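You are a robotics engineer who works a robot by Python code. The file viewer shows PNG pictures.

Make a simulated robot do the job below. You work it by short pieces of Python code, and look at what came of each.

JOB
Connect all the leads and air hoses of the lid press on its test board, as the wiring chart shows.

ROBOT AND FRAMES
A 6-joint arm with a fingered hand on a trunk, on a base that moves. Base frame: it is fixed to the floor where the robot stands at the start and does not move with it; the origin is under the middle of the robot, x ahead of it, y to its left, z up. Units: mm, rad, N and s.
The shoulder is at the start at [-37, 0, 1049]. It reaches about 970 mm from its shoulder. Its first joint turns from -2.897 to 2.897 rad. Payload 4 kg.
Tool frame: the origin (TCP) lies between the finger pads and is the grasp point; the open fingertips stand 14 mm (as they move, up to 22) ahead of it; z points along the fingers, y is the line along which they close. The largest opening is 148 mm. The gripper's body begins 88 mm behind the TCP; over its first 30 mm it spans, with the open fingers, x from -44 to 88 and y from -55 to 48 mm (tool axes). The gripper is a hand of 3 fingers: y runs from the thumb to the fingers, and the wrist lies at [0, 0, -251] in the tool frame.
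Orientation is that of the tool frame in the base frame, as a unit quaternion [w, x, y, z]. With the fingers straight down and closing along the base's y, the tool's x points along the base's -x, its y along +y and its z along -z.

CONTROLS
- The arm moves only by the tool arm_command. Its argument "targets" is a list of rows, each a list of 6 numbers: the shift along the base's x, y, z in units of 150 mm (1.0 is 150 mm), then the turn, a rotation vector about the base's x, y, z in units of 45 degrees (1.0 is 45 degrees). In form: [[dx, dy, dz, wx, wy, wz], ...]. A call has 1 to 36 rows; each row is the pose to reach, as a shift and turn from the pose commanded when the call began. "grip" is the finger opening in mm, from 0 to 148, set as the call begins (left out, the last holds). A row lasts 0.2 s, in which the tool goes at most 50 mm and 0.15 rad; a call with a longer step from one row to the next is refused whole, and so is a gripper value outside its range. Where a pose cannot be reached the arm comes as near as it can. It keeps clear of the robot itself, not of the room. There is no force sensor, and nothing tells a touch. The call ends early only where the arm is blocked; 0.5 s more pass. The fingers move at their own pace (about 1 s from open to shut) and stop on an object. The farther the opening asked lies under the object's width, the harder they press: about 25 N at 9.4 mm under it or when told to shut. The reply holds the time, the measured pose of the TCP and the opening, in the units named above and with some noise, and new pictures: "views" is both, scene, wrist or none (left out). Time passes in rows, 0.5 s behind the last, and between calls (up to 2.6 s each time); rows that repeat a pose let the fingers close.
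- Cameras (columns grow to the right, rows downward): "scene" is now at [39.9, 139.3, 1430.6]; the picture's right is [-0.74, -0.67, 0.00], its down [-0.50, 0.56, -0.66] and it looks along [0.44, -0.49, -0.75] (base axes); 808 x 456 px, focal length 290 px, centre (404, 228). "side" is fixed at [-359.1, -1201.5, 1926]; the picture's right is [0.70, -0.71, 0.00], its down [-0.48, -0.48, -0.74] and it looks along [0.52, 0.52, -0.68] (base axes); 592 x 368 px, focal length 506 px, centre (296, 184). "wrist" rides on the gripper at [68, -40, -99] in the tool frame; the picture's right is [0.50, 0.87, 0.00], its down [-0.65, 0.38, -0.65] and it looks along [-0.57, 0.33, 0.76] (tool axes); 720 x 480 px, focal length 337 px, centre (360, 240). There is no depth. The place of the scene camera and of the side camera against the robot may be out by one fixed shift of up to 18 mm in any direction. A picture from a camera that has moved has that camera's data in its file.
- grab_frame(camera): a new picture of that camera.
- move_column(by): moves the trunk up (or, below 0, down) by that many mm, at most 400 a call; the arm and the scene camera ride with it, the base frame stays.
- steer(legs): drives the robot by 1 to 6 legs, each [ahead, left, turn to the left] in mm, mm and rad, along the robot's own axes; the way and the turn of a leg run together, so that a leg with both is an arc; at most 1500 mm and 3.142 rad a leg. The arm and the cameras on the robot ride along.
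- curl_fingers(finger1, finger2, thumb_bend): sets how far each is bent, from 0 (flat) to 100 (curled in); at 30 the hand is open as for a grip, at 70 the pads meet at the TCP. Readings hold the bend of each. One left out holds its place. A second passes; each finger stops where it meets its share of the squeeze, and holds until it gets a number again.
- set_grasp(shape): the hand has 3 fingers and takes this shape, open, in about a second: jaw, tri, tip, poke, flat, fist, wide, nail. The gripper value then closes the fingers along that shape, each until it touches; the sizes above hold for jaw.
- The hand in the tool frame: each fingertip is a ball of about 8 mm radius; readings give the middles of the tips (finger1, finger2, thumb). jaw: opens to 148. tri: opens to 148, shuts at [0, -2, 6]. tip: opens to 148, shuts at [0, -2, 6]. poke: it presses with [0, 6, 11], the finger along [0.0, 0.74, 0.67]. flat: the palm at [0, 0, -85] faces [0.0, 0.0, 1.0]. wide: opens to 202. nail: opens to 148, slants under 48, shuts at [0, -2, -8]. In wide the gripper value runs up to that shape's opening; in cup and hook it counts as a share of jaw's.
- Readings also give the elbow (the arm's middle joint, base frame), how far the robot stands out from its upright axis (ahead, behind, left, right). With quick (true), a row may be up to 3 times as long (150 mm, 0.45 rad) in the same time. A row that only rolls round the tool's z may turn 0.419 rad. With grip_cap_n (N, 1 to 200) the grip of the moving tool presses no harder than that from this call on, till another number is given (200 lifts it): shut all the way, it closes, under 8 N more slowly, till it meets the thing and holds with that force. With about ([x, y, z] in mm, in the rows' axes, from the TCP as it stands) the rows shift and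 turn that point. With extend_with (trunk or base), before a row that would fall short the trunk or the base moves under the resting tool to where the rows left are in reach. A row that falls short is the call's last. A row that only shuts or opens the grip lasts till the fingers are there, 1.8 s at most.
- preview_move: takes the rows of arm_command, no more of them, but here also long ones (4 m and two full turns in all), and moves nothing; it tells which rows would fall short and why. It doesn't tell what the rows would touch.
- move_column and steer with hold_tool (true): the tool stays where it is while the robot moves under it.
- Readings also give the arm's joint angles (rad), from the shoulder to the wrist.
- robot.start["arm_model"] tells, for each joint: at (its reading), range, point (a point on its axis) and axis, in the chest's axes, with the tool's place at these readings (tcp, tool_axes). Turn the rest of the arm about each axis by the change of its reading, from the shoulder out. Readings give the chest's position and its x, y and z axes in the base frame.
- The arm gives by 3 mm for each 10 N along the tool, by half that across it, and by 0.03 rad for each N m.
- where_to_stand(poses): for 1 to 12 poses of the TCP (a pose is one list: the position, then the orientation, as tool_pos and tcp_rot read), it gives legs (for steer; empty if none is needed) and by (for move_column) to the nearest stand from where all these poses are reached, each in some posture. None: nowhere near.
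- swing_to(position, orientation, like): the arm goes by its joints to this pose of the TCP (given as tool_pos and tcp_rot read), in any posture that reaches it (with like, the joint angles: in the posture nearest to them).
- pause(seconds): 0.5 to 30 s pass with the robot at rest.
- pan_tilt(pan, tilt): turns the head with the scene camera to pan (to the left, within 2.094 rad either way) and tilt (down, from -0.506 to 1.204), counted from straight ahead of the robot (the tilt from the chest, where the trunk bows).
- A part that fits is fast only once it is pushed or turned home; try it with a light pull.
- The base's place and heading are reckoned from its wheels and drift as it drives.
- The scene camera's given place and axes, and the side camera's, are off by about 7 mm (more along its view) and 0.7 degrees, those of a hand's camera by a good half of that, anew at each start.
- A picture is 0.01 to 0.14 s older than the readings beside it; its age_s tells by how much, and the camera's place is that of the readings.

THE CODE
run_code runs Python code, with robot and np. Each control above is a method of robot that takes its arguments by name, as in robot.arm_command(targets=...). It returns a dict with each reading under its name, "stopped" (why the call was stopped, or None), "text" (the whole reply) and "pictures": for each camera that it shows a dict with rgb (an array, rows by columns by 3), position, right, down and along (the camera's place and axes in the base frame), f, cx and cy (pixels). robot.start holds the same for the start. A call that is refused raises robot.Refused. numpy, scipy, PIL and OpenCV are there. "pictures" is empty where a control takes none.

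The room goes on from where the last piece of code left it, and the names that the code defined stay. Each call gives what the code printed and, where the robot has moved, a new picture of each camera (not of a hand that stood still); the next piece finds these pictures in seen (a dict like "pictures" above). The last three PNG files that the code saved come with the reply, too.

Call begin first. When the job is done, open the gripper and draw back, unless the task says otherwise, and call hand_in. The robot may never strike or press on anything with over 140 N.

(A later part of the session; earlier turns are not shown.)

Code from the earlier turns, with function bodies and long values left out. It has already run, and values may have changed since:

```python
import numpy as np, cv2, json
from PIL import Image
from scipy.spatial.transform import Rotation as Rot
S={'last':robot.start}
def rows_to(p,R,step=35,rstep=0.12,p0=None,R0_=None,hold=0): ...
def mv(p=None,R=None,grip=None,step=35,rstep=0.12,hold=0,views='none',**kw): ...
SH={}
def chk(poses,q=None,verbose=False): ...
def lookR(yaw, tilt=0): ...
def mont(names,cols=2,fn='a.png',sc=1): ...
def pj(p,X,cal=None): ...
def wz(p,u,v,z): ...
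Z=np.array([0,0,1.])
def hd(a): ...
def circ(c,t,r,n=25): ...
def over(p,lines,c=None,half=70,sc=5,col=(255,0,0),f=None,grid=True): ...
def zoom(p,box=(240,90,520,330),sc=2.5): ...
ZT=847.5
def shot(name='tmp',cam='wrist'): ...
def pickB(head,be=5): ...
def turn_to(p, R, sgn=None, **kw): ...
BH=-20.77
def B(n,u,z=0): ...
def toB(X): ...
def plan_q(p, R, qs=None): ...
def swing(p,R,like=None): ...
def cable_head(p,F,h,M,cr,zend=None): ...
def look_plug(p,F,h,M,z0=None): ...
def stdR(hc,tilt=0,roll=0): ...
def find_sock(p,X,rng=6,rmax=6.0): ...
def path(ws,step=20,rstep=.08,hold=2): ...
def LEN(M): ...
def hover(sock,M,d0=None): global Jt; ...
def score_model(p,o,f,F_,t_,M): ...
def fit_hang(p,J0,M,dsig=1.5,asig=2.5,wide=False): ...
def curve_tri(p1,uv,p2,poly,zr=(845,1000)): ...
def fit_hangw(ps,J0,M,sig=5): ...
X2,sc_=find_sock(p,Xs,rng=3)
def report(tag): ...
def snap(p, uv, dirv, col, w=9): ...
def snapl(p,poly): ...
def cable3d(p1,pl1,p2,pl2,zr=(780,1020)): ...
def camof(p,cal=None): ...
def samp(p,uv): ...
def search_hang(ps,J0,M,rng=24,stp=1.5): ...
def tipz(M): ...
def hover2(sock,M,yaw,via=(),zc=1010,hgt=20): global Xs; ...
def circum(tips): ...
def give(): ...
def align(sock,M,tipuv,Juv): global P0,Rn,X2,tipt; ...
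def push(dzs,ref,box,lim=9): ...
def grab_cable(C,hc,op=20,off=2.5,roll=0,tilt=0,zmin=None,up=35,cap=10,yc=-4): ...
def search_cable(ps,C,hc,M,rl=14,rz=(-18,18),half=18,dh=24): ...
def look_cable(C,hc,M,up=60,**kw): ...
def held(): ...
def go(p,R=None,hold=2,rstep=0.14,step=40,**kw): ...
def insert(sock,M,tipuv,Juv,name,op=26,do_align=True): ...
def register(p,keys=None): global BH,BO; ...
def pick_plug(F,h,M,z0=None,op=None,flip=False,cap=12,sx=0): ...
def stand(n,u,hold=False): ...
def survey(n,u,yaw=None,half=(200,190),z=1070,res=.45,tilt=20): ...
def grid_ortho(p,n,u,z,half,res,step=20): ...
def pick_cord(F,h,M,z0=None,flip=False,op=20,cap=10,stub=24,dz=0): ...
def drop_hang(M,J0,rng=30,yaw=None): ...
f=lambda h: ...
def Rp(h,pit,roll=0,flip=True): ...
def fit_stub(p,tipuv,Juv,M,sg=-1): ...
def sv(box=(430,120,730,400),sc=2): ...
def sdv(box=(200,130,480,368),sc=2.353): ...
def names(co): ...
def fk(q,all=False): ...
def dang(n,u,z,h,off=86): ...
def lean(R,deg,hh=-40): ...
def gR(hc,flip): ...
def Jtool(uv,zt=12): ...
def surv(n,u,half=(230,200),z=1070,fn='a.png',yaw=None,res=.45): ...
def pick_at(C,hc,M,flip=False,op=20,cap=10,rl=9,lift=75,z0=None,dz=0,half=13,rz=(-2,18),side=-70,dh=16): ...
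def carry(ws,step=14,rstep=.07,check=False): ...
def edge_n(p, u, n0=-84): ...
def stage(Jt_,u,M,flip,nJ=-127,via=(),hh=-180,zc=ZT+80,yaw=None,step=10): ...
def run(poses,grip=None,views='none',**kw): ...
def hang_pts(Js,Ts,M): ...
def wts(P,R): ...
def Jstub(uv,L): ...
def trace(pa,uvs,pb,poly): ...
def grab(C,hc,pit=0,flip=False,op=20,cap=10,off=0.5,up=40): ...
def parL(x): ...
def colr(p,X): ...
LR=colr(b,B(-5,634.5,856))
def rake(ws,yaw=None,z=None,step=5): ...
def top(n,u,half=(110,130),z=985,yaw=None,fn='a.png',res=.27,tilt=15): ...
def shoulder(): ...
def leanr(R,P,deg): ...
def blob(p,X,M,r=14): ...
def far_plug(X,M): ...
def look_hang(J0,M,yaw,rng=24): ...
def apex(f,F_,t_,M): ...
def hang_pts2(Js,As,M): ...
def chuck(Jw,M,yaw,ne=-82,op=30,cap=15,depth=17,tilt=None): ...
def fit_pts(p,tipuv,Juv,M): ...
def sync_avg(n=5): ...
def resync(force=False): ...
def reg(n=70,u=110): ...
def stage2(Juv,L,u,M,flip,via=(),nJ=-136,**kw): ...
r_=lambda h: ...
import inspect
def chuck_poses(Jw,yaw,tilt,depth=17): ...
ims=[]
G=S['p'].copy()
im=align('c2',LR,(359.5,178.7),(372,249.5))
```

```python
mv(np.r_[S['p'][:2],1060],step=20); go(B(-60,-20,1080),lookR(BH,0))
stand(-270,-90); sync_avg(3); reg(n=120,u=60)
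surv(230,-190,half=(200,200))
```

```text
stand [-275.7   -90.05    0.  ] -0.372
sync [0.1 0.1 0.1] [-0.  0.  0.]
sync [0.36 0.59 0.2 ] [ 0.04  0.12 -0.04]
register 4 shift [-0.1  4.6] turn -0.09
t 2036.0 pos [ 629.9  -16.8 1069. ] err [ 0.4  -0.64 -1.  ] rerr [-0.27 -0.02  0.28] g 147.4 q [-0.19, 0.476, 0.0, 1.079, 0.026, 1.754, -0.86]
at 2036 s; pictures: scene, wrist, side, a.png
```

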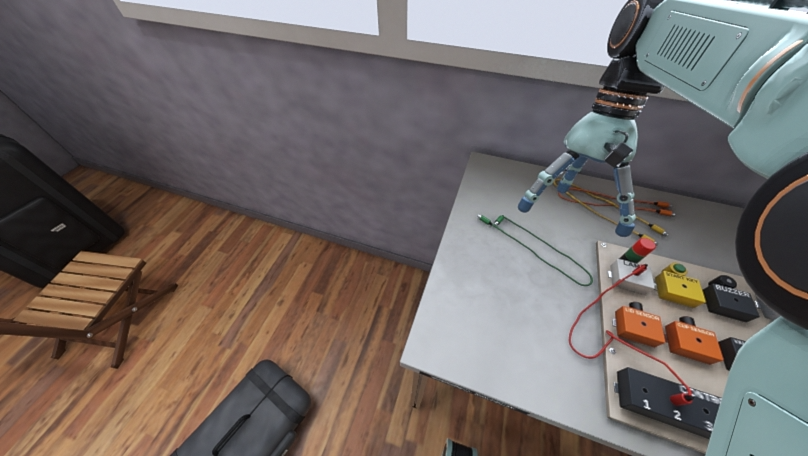

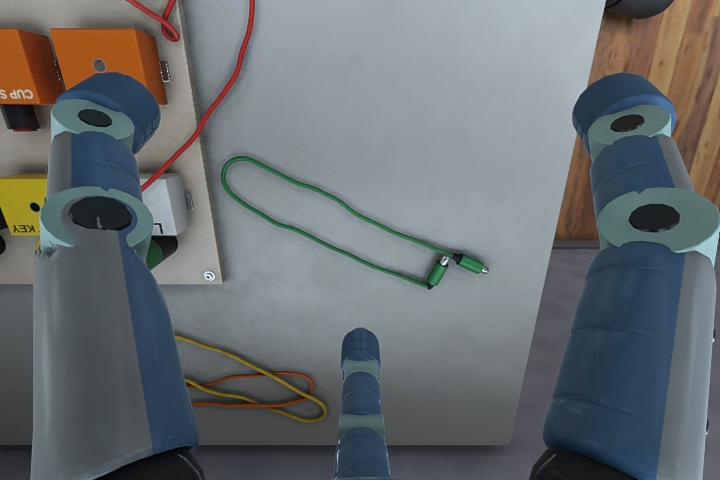

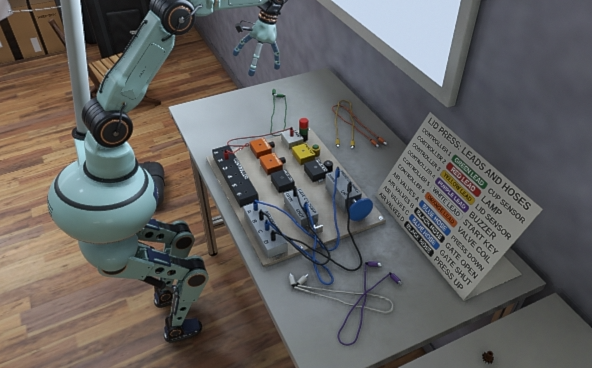

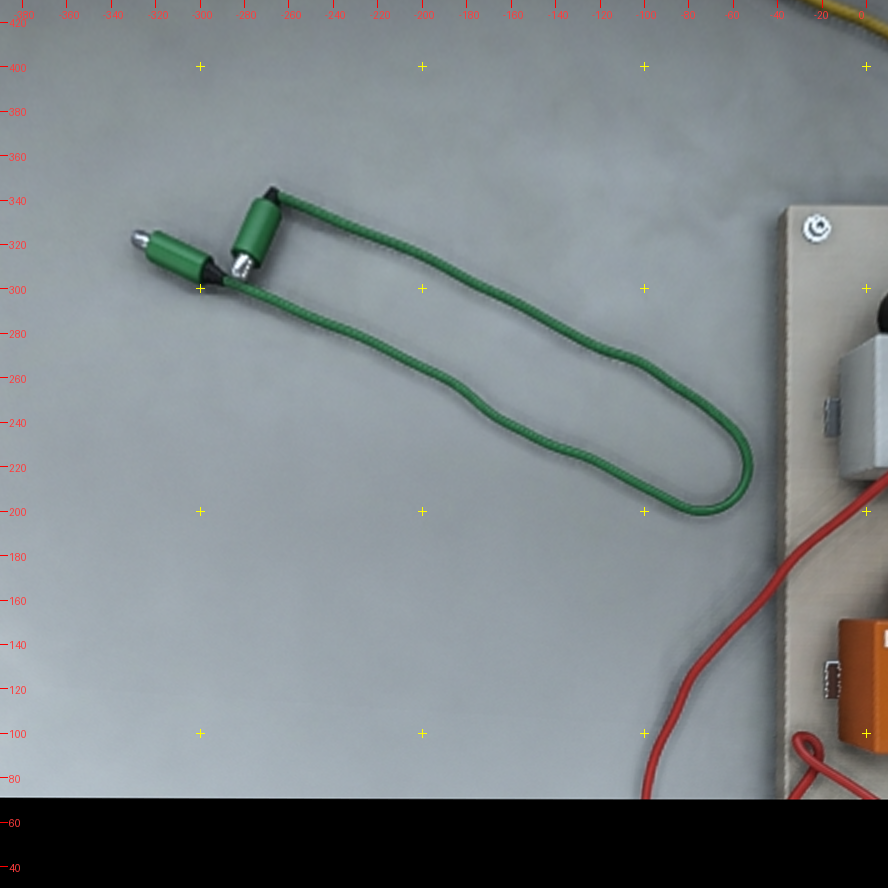

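```python
p=top(290,-260); LG=colr(p,B(315,-310,ZT+11))
C=B(304-36*.39,-290+36*.92,ZT+2.5)
h1=pick_at(C,BH+67,LG,flip=False,op=17,dz=-.6,rz=(-2,6),rl=7,lift=70)
Image.fromarray(over(SH['k1'],[],c=(360,200),half=130,sc=3)).save('c.png')
```

```text
[100.44 140.18]
cable [ 289.04 -257.27  853.  ] head-BH 67 slope -10 score 58
[[7.4, 4.3, 7.1], [-8.3, 5.3, 8.5], [1.1, -7.3, 8.2]]
tip radii [7.46 8.28 6.11]
Traceback (most recent call last):
  File "code213", line 3, in <module>
    h1=pick_at(C,BH+67,LG,flip=False,op=17,dz=-.6,rz=(-2,6),rl=7,lift=70)
  File "code117", line 13, in pick_at
    if not ok: raise Exception('not held')
               ^^^^^^^^^^^^^^^^^^^^^^^^^^^
Exception: not held
at 2054 s; pictures: scene, wrist, side, a.png, b.png
```

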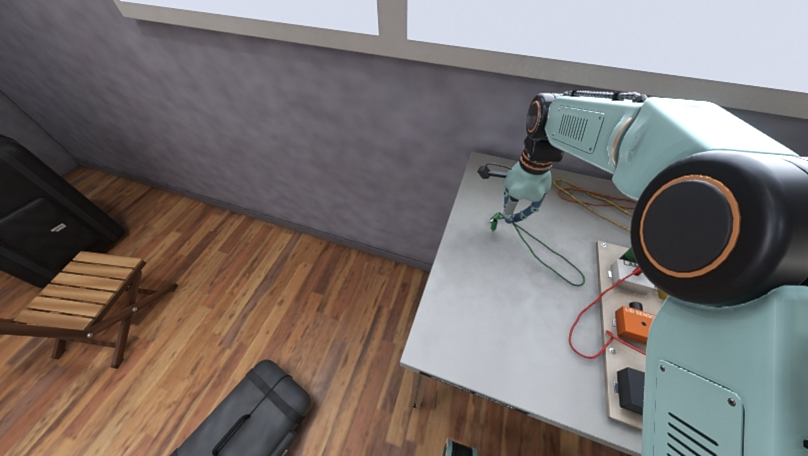

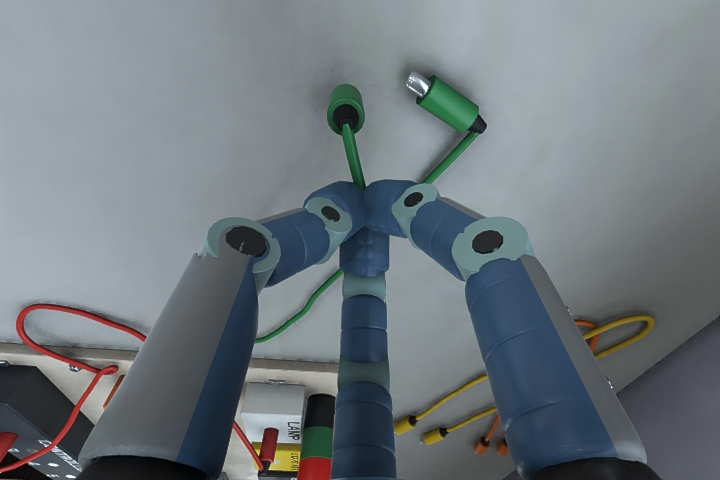

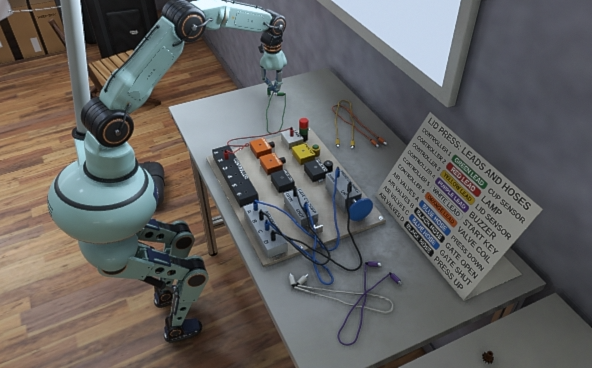

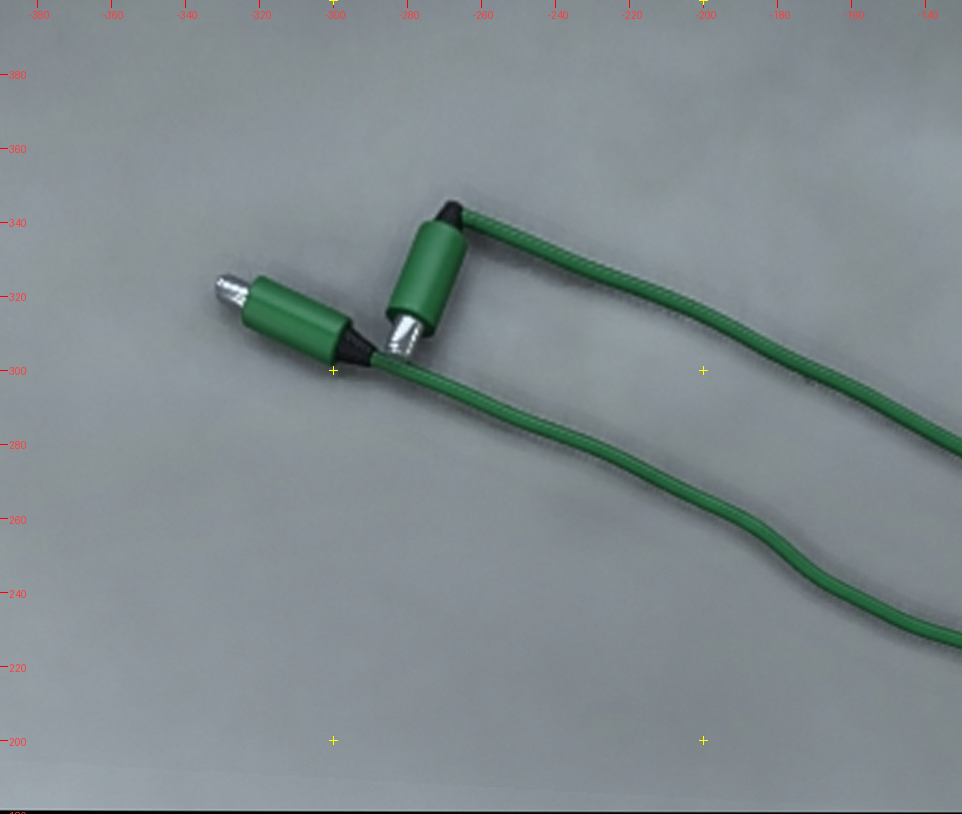

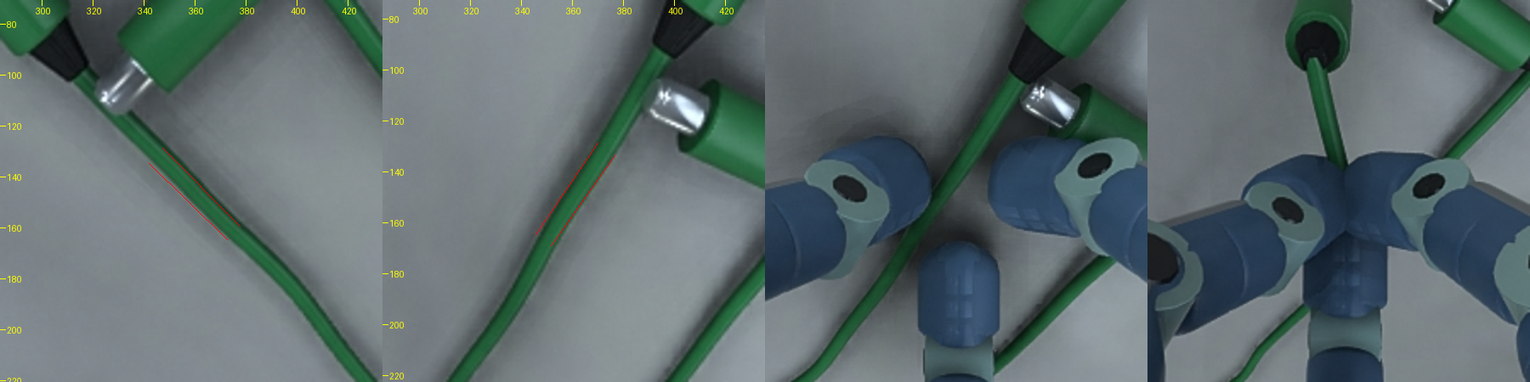

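```python
def held():
    r=np.linalg.norm(np.array(S['last']['fingertips'])[:,:2],axis=1); print('tip radii',r); return True
Jt_=Jstub((346,123),36); print(Jt_)
carry([(B(220,-275,ZT+90),gR(BH+110,False)),(B(100,-255,ZT+85),gR(BH+165,False))],step=12)
stand(-350,50,hold=True); sync_avg(3)
Image.fromarray(over(shot('k1'),[],c=(360,200),half=130,sc=3)).save('c.png')
```

```text
[ 29.86 -24.03   9.5 ]
tip radii [7.46 8.63 6.11]
stand [-348.72   47.74    0.  ] -0.374
sync [ 0.    0.07 -0.1 ] [0. 0. 0.]
at 2070 s; pictures: scene, wrist, side, c.png
```

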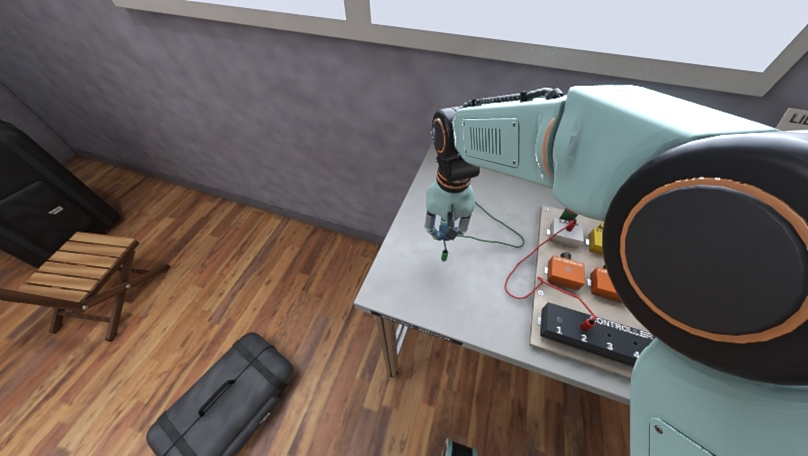

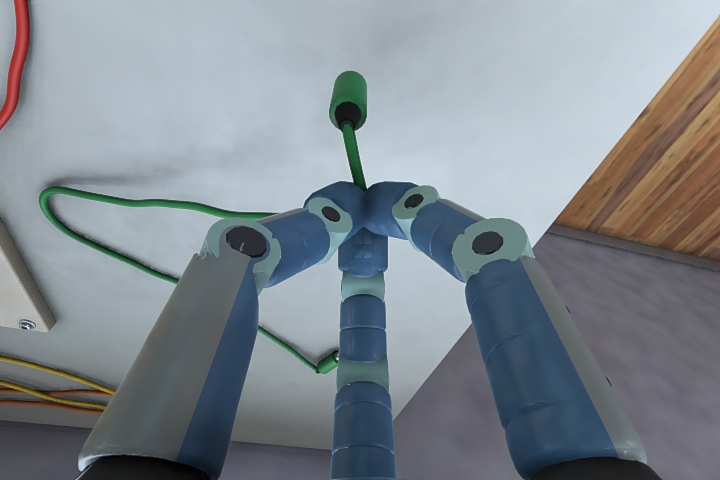

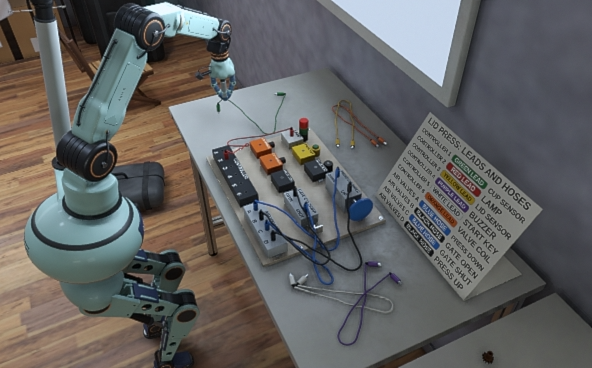

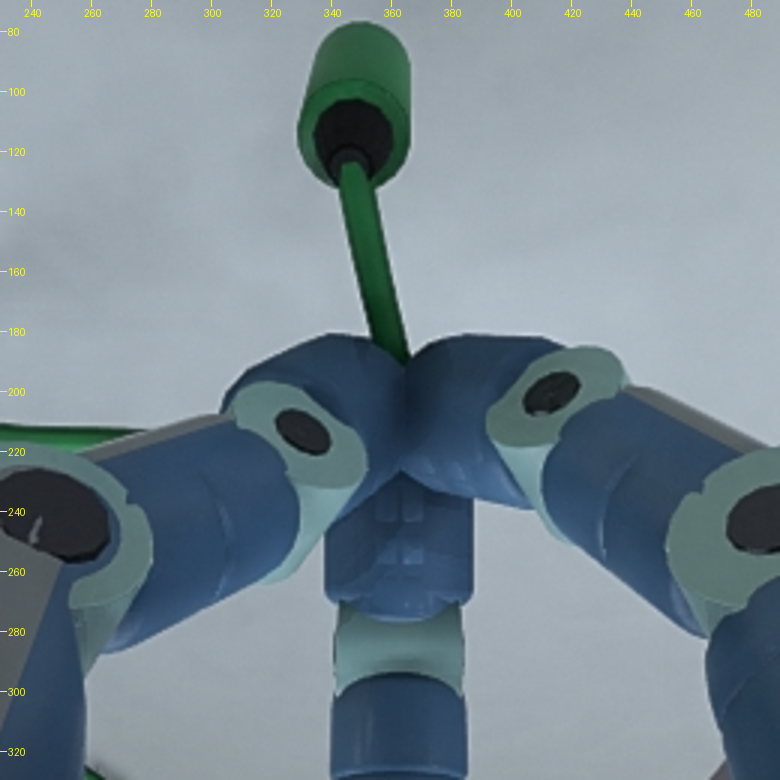

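```python
Jw=stage2((346,123),36,-185,LG,False,nJ=-133); mont(['oh1','oh2'],2,'c.png')
```

```text
[ 29.86 -24.03   9.5 ] 33.849348445135796
tip radii [7.46 8.63 6.11]
J [338.89  84.78 814.14] B [-107.47 -179.7   814.14] lean [ 0.83 -0.99] score [np.float32(17.4), np.float32(15.4)]
edge (np.float64(-91.25), np.float32(72.40837))
at 2092 s; pictures: scene, wrist, side, b.png, a.png, c.png
```

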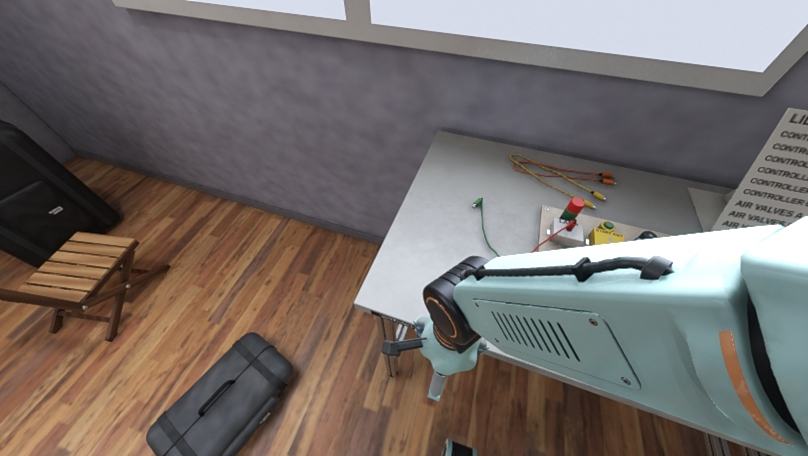

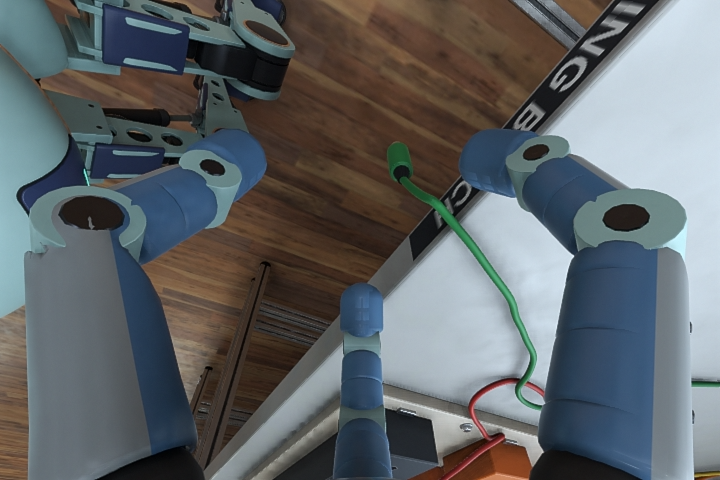

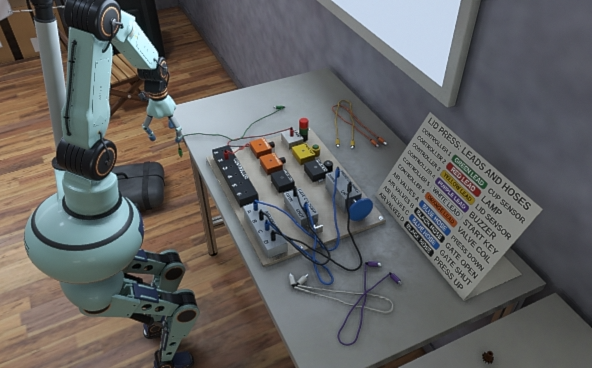

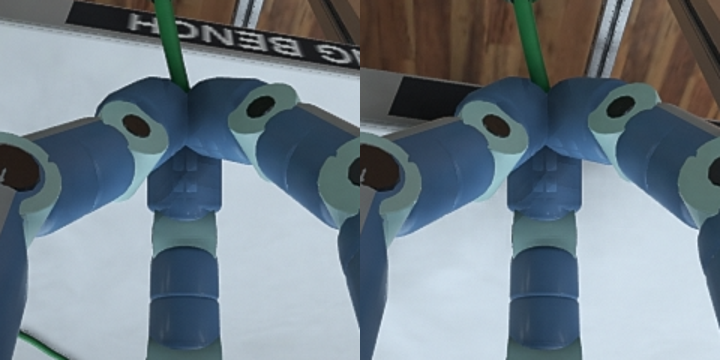

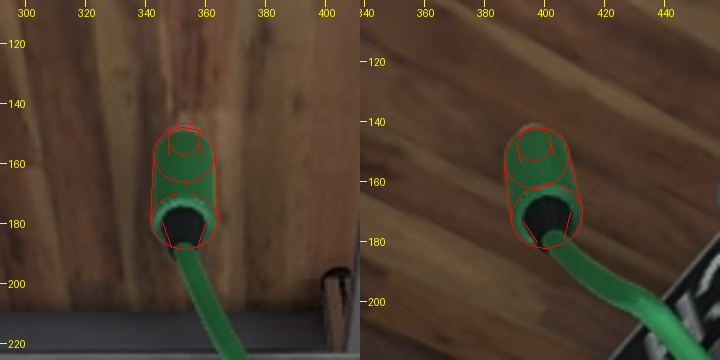

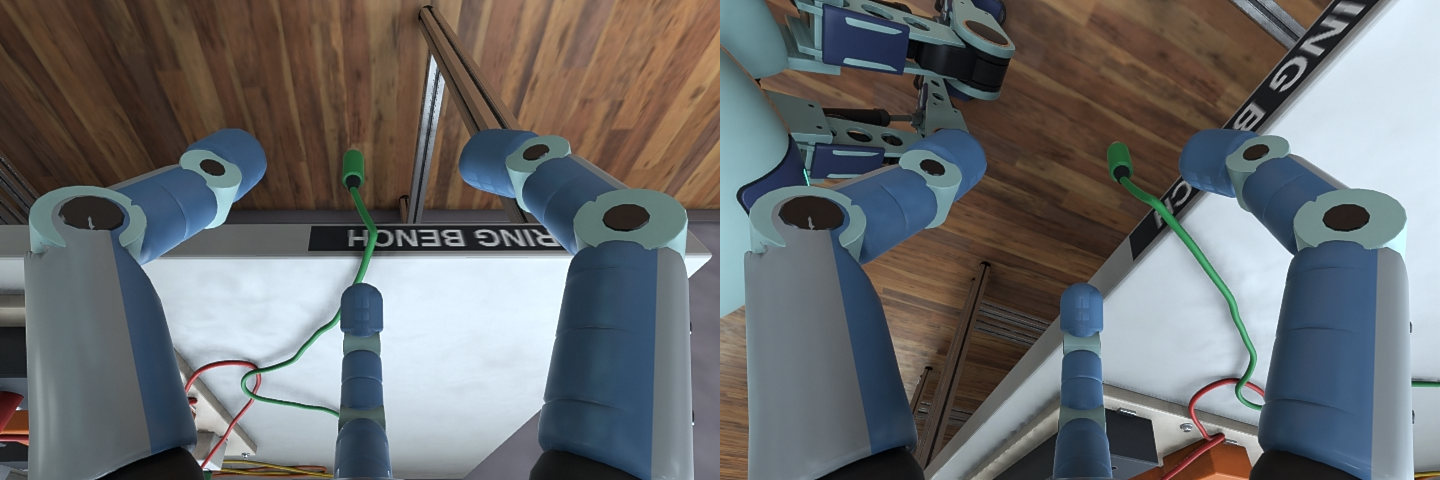

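```python
def edges(u):
    for k in ('oh1','oh2'):
        p=SH[k]; ns=np.arange(-110,-70,.25); us=np.r_[np.arange(u+50,u+110,2.)]
        X=np.array([[B(n,uu,ZT) for uu in us] for n in ns]); v=np.median(samp(p,pj(p,X)),1)[:,0]
        g=v[6:]-v[:-6]; print(k,'cam',toB(camof(p)[0]),'edge',ns[3+g.argmax()],g.max())
edges(-180)
Image.fromarray(zoom(SH['oh1'],(250,190,450,290),5)).save('a.png')
print(toB(wz(SH['oh1'],290,257,ZT)),toB(wz(SH['oh1'],290,224,ZT-30)))
```

```text
oh1 cam [-233.09 -183.14  980.  ] edge -81.0 35.859406
oh2 cam [-179.04 -254.1   982.43] edge -72.75 41.11064
[ -82.32 -142.38  847.5 ] [ -80.92 -138.01  817.5 ]
at 2092 s; pictures: a.png
```

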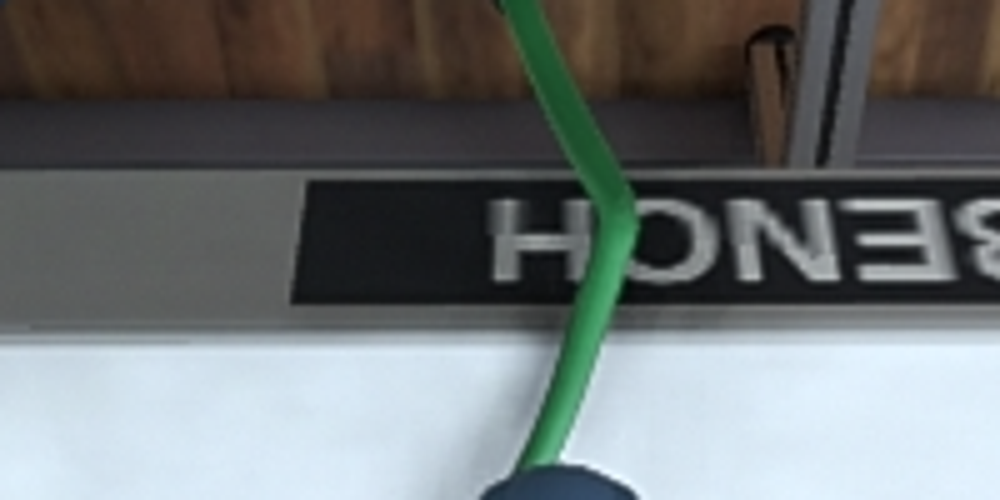

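```python
def need_(h,op): return min(37,24+max(0,h-4)*.36)+.5+(op-26)/4
def tilt_for(Jw,ne,op,depth=17):
    dist=ne-toB(Jw)[0]; zg=Jw[2]-depth
    for t in range(0,41):
        c,s_=np.cos(np.radians(t)),np.sin(np.radians(t)); ok=True
        for z in np.linspace(ZT-30,ZT,5):
            h=(z-zg)*c-dist*s_
            if h>-10 and dist*c+(z-zg)*s_<need_(h,op): ok=False
        if ok: return t
    return 99
def chuck2(Jw,M,yaw,ne=-84,op=29,depth=17,tilt=None,nr=None,dry=False):
    if tilt is None: tilt=tilt_for(Jw,ne,op,depth)
    R=lean(lookR(yaw,0),tilt,0); ax=R[:,2]; G=Jw-Z*depth-ax*7.5; print('dist %.1f below %.0f tilt %.0f'%(ne-toB(Jw)[0],ZT-Jw[2]+depth,tilt))
    L0=max(35,(ZT+15-G[2])/-ax[2]); ws=[(G-ax*L0,R),(G,R)]
    c=chk(rows_to(*ws[0],15,.06)+rows_to(*ws[1],10,.06,p0=ws[0][0],R0_=R)); print('ik',c)
    if dry: return
    if c[0]<.03 or tilt>38: raise Exception('not reachable')
    run(path(ws[:1],step=15,rstep=.07,hold=3),grip=op); resync(); mv(G-ax*30,step=7); mv(G,step=5,hold=2); e,p=give(); ims=[zoom(p,(280,120,460,300),2)]; print('give',e)
    for k in range(3):
        mv(grip=2*M['br']+2,hold=3,grip_cap_n=15); mv(grip=0,hold=5); c=circum(S['last']['fingertips']); print(S['last']['fingertips'],S['last']['grip_width'],'centre',c)
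        if np.linalg.norm(c)<2.2 or k==2: break
        mv(grip=op-4,hold=4); mv(S['p']+R@np.r_[c*.8,0],hold=3)
    ims.append(zoom(shot('ch0'),(280,120,460,300),2))
    if np.linalg.norm(c)>3.5 or S['last']['grip_width']<5: mont(ims); raise Exception('poor grip')
    for k in range(max(0,int((tilt-8)/3)) if nr is None else nr): mv(grip=14,hold=2); mv(grip=0,hold=4,grip_cap_n=22)
    ims.append(zoom(shot('ch0'),(280,120,460,300),2)); mont(ims,3,'b.png'); S['cy'],S['ct']=yaw,tilt
def liftoff():
    G=S['p'].copy(); yaw,t=S['cy'],S['ct']; k=t/32
    mv(G+Z*22-hd(BH)*(4+5*k),step=5); mv(np.r_[(G-hd(BH)*(6+14*k))[:2],max(G[2]+55,ZT+5)],lean(lookR(yaw,0),t/2,0),step=8,rstep=.05)
    mv(np.r_[(G-hd(BH)*6)[:2],ZT+85],lookR(yaw,0),step=12,rstep=.06,hold=1); print(S['last']['fingertips'])
chuck2(Jw,LG,BH-60,dry=True)
```

```text
dist 23.5 below 50 tilt 19
ik (np.float64(0.04282314293818246), np.float64(0.21366417632736323), array([-0.87,  0.32,  0.  ,  2.5 , -1.63,  0.38,  2.43]))
at 2092 s; pictures: none, as the robot has not moved
```

```python
def prev(ws):
    rows=[np.r_[(p-S['p'])/150,Rot.from_matrix(R@S['R'].T).as_rotvec()/(np.pi/4)].tolist() for p,R in ws]
    t=robot.preview_move(targets=rows)['text']; print(t[:400]); return t
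R=lean(lookR(BH-60,0),19,0); ax=R[:,2]; G=Jw-Z*17-ax*7.5
t=prev([(G-ax*65,R),(G,R),(G+Z*22-hd(BH)*7,R)])
```

```text
every row is in reach
fingertips at the last pose, as now bent (base frame): [[368.0, 118.0, 827.0], [338.0, 41.0, 827.0], [290.0, 104.0, 804.0]]
at 2092 s; pictures: scene, wrist, side
```

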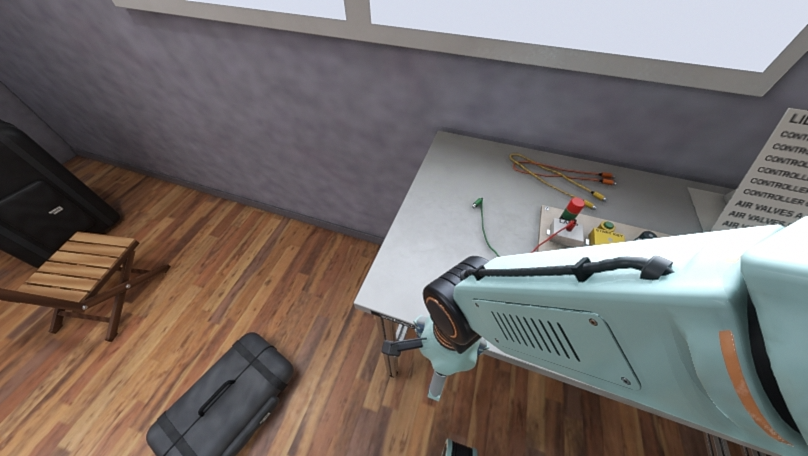

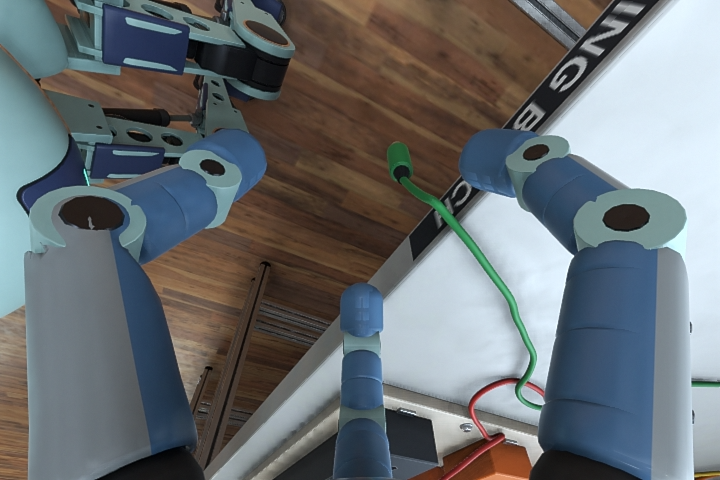

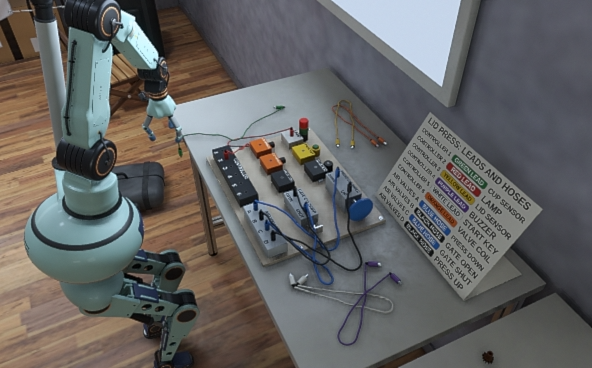

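```python
chuck2(Jw,LG,BH-60); liftoff()
im=hover2('c1',LG,BH-30,via=[(B(-40,-90,1000),BH-40)],zc=990); Image.fromarray(im).save('a.png')
```

```text
dist 23.5 below 50 tilt 19
ik (np.float64(0.04282314293818246), np.float64(0.21366417632736323), array([-0.87,  0.32,  0.  ,  2.5 , -1.63,  0.38,  2.43]))
give [ 0.05  0.97 -0.32]
[[9.0, 5.0, 3.8], [-10.4, 6.2, 4.1], [0.1, -13.9, 4.2]] 18.5 centre [-1.13 -1.77]
[[9.1, 4.9, 2.9], [-10.1, 6.3, 3.2], [0.4, -13.6, 3.6]]
t 2117.4 pos [ 374.2 -122.   950.2] err [-0.36 -0.46 -0.9 ] rerr [ 0.07  0.09 -0.  ] g 19.0 q [-0.136, 0.023, 0.0, 2.119, -0.03, 0.826, -0.372]
[[9.1, 4.9, 2.9], [-10.1, 6.3, 3.2], [0.4, -13.6, 3.6]]
socket vs map [ 0.9 -4.3  0. ] 84
at 2117 s; pictures: scene, wrist, side, b.png, a.png
```

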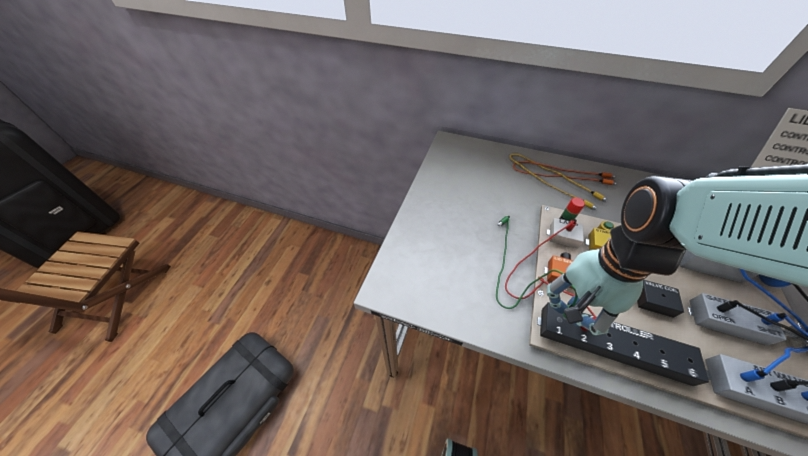

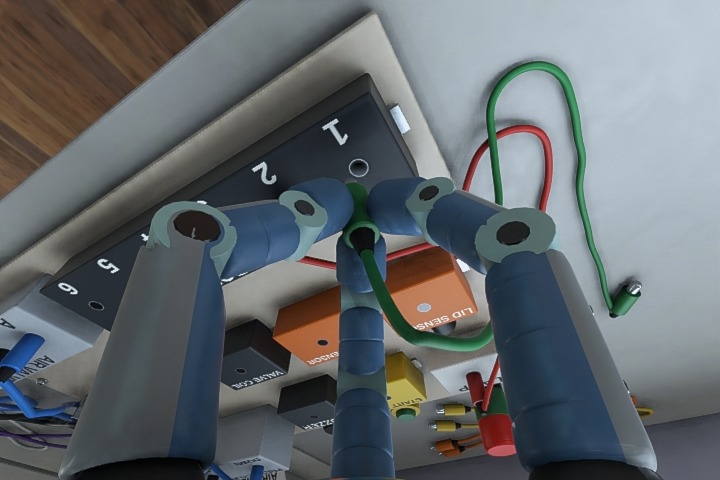

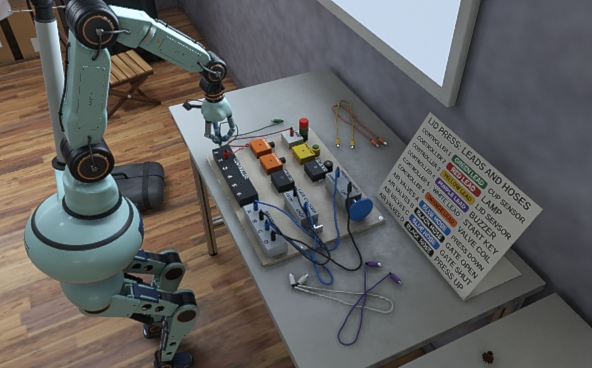

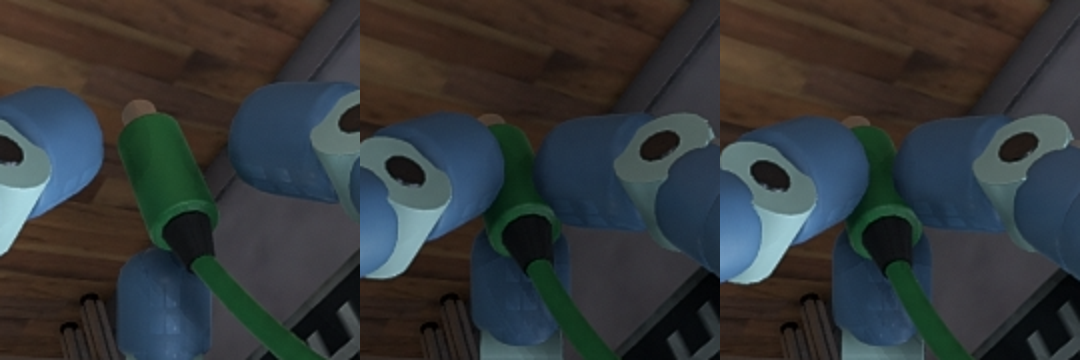

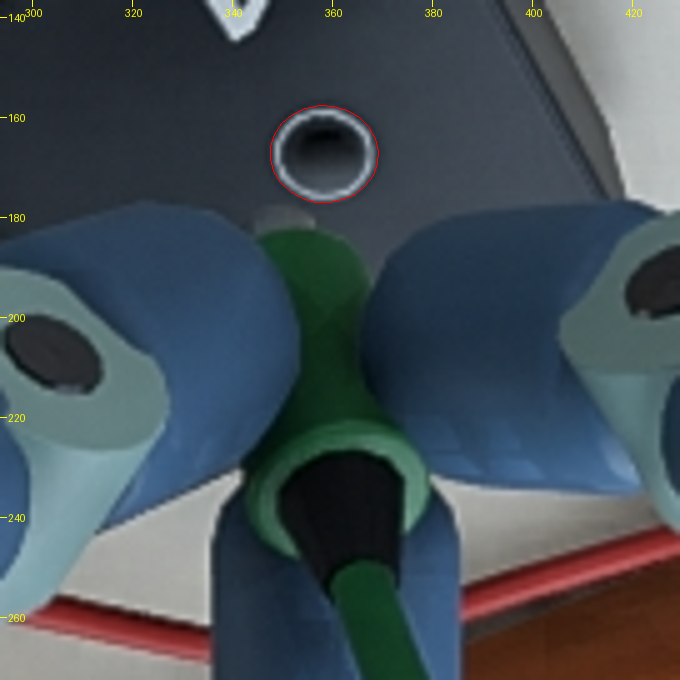

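```python
def ins(sock,M,a,j,name,op=24):
    im=align(sock,M,a,j); mont([im,cv2.resize(over(SH['ch2'],[circ(X2,Z,5.5)],c=(362,205),half=60,sc=3),(360,360))],2,'b.png')
    return insert(sock,M,a,j,name,op=op,do_align=False)
ins('c1',LG,(353.5,182),(366,253.5),'green')
```

```text
chuck [-0.97 -1.63 16.31  7.57 -2.28] c0 [-1.   -1.64] tip [-2.05 -5.2  34.35] cost 0.3
again [-0.1  0.7  0. ] 68
-1:-1.3/-0.3 -4:-1.9/2.1 -7:-6.0/1.0 -10:-7.3/2.7 -13:-10.9/2.1 -16:-11.1/4.9 -18.5:-12.4/6.1 -21:-12.9/8.1 cone [0.8 4. ] centre [-0.58 -1.85]
pull: give -0.1 cone [-0.6  1.9]
seated face vs socket [-0.11 -0.19 -0.7 ]
{'A': 'blue1', 'down': 'blue1', 'C': 'blue2', 'shut': 'blue2', 'up': 'black1', 'D': 'black1', 'open': 'black2', 'B': 'black2', 'lamp': 'red', 'c2': 'red', 'c1': 'green'}
at 2139 s; pictures: scene, wrist, side, b.png, a.png
```

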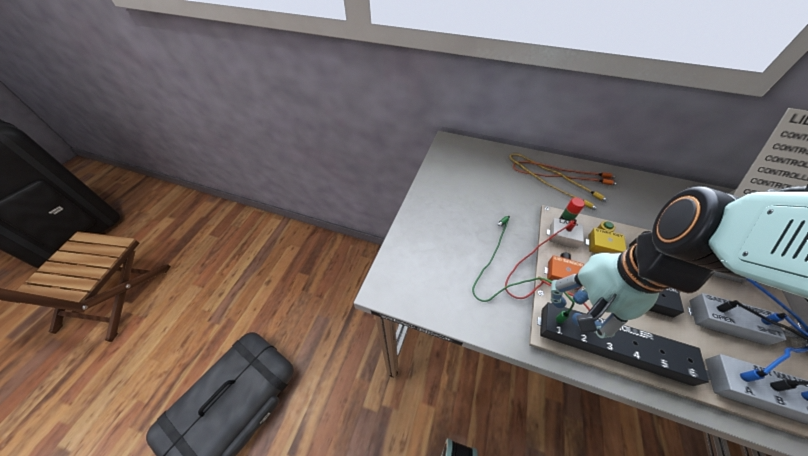

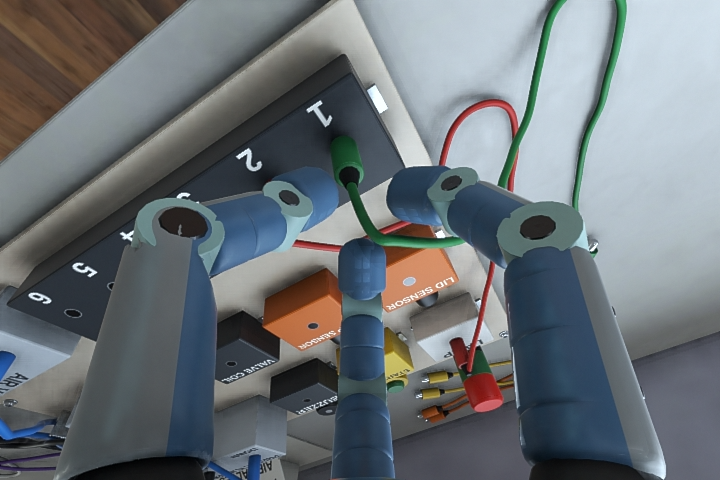

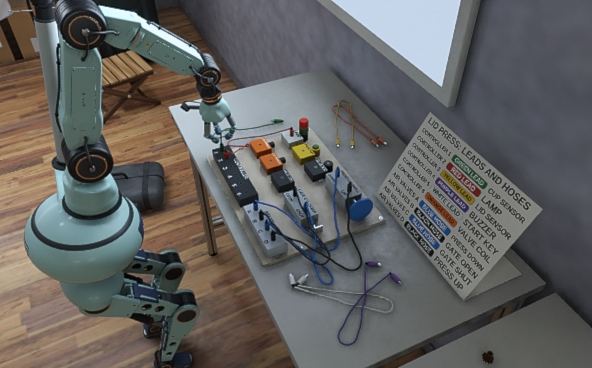

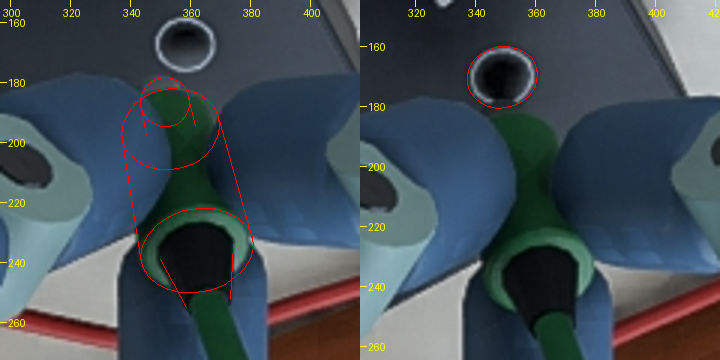

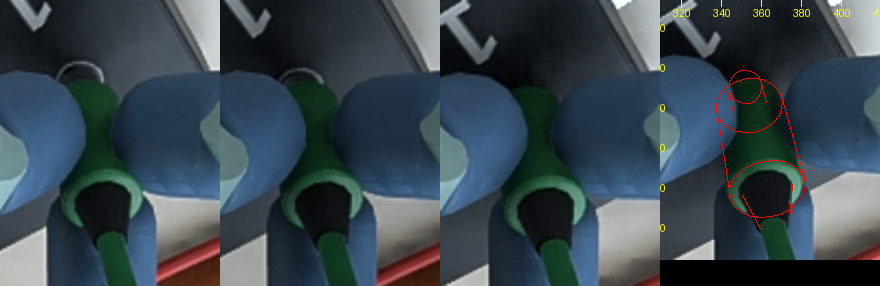

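```python
mv(np.r_[S['p'][:2],1040],step=15); stand(-290,20); sync_avg(3); reg(n=110,u=60)
p=top(235,-150,half=(130,130),res=.3); Image.fromarray(p['rgb']).save('b.png')
```

```text
stand [-293.81   20.04    0.  ] -0.373
sync [-0.3  -0.07  0.2 ] [ 0.01 -0.16 -0.  ]
sync [-0.53 -0.74 -0.33] [ 0.16 -0.06 -0.1 ]
register 4 shift [ 0.3 -3.4] turn -0.11
at 2153 s; pictures: scene, wrist, side, a.png, b.png
```

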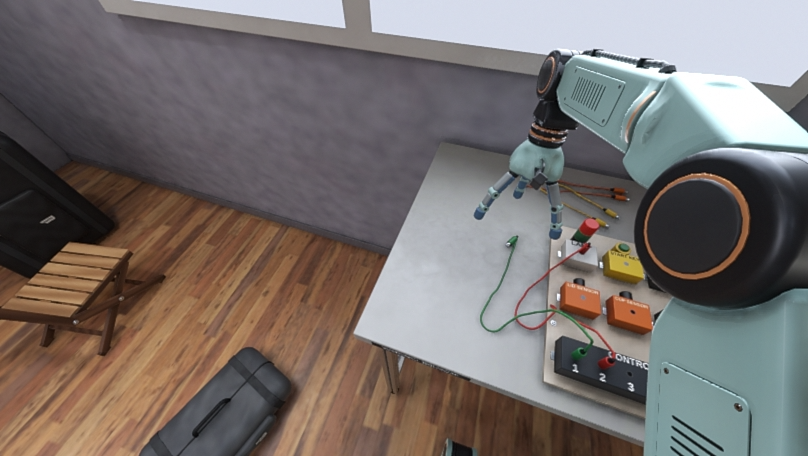

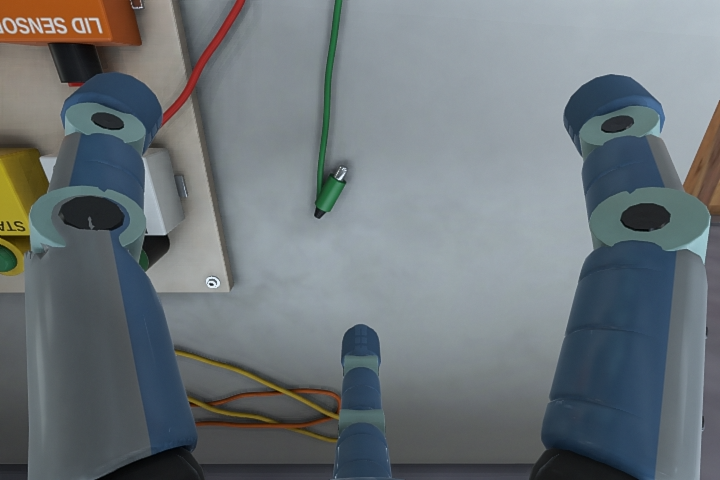

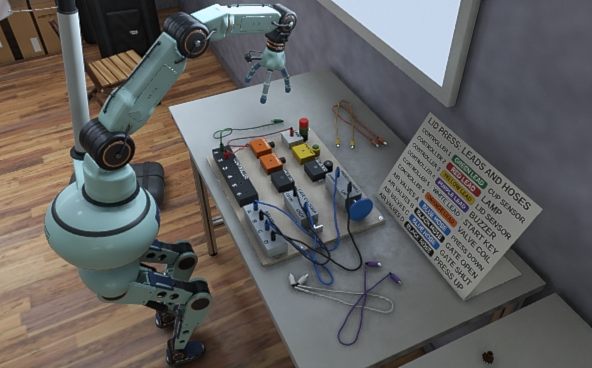

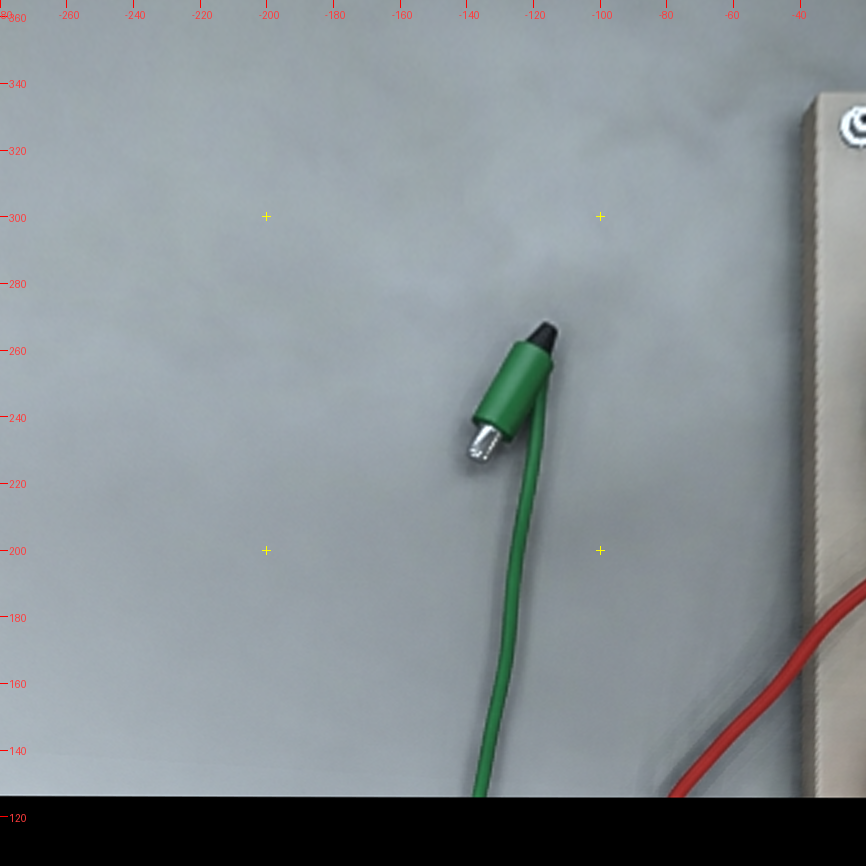

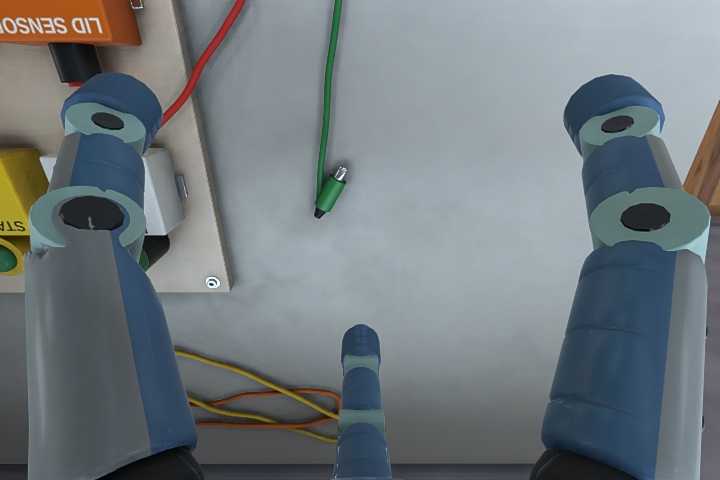

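```python
C=B(210,-123.7,ZT+2.5)
h1=pick_at(C,BH-8,LG,flip=False,op=17,dz=-.6,rz=(-2,6),rl=6,lift=95,half=10)
Image.fromarray(over(SH['k1'],[],c=(360,170),half=150,sc=3)).save('c.png')
```

```text
cable [ 210.  -123.7  851. ] head-BH -16 slope 10 score 60
[[5.2, 3.8, 6.3], [-4.9, 4.0, 7.0], [0.8, -4.6, 6.5]]
tip radii [6.04 6.02 4.9 ]
at 2168 s; pictures: scene, wrist, side, b.png, c.png
```

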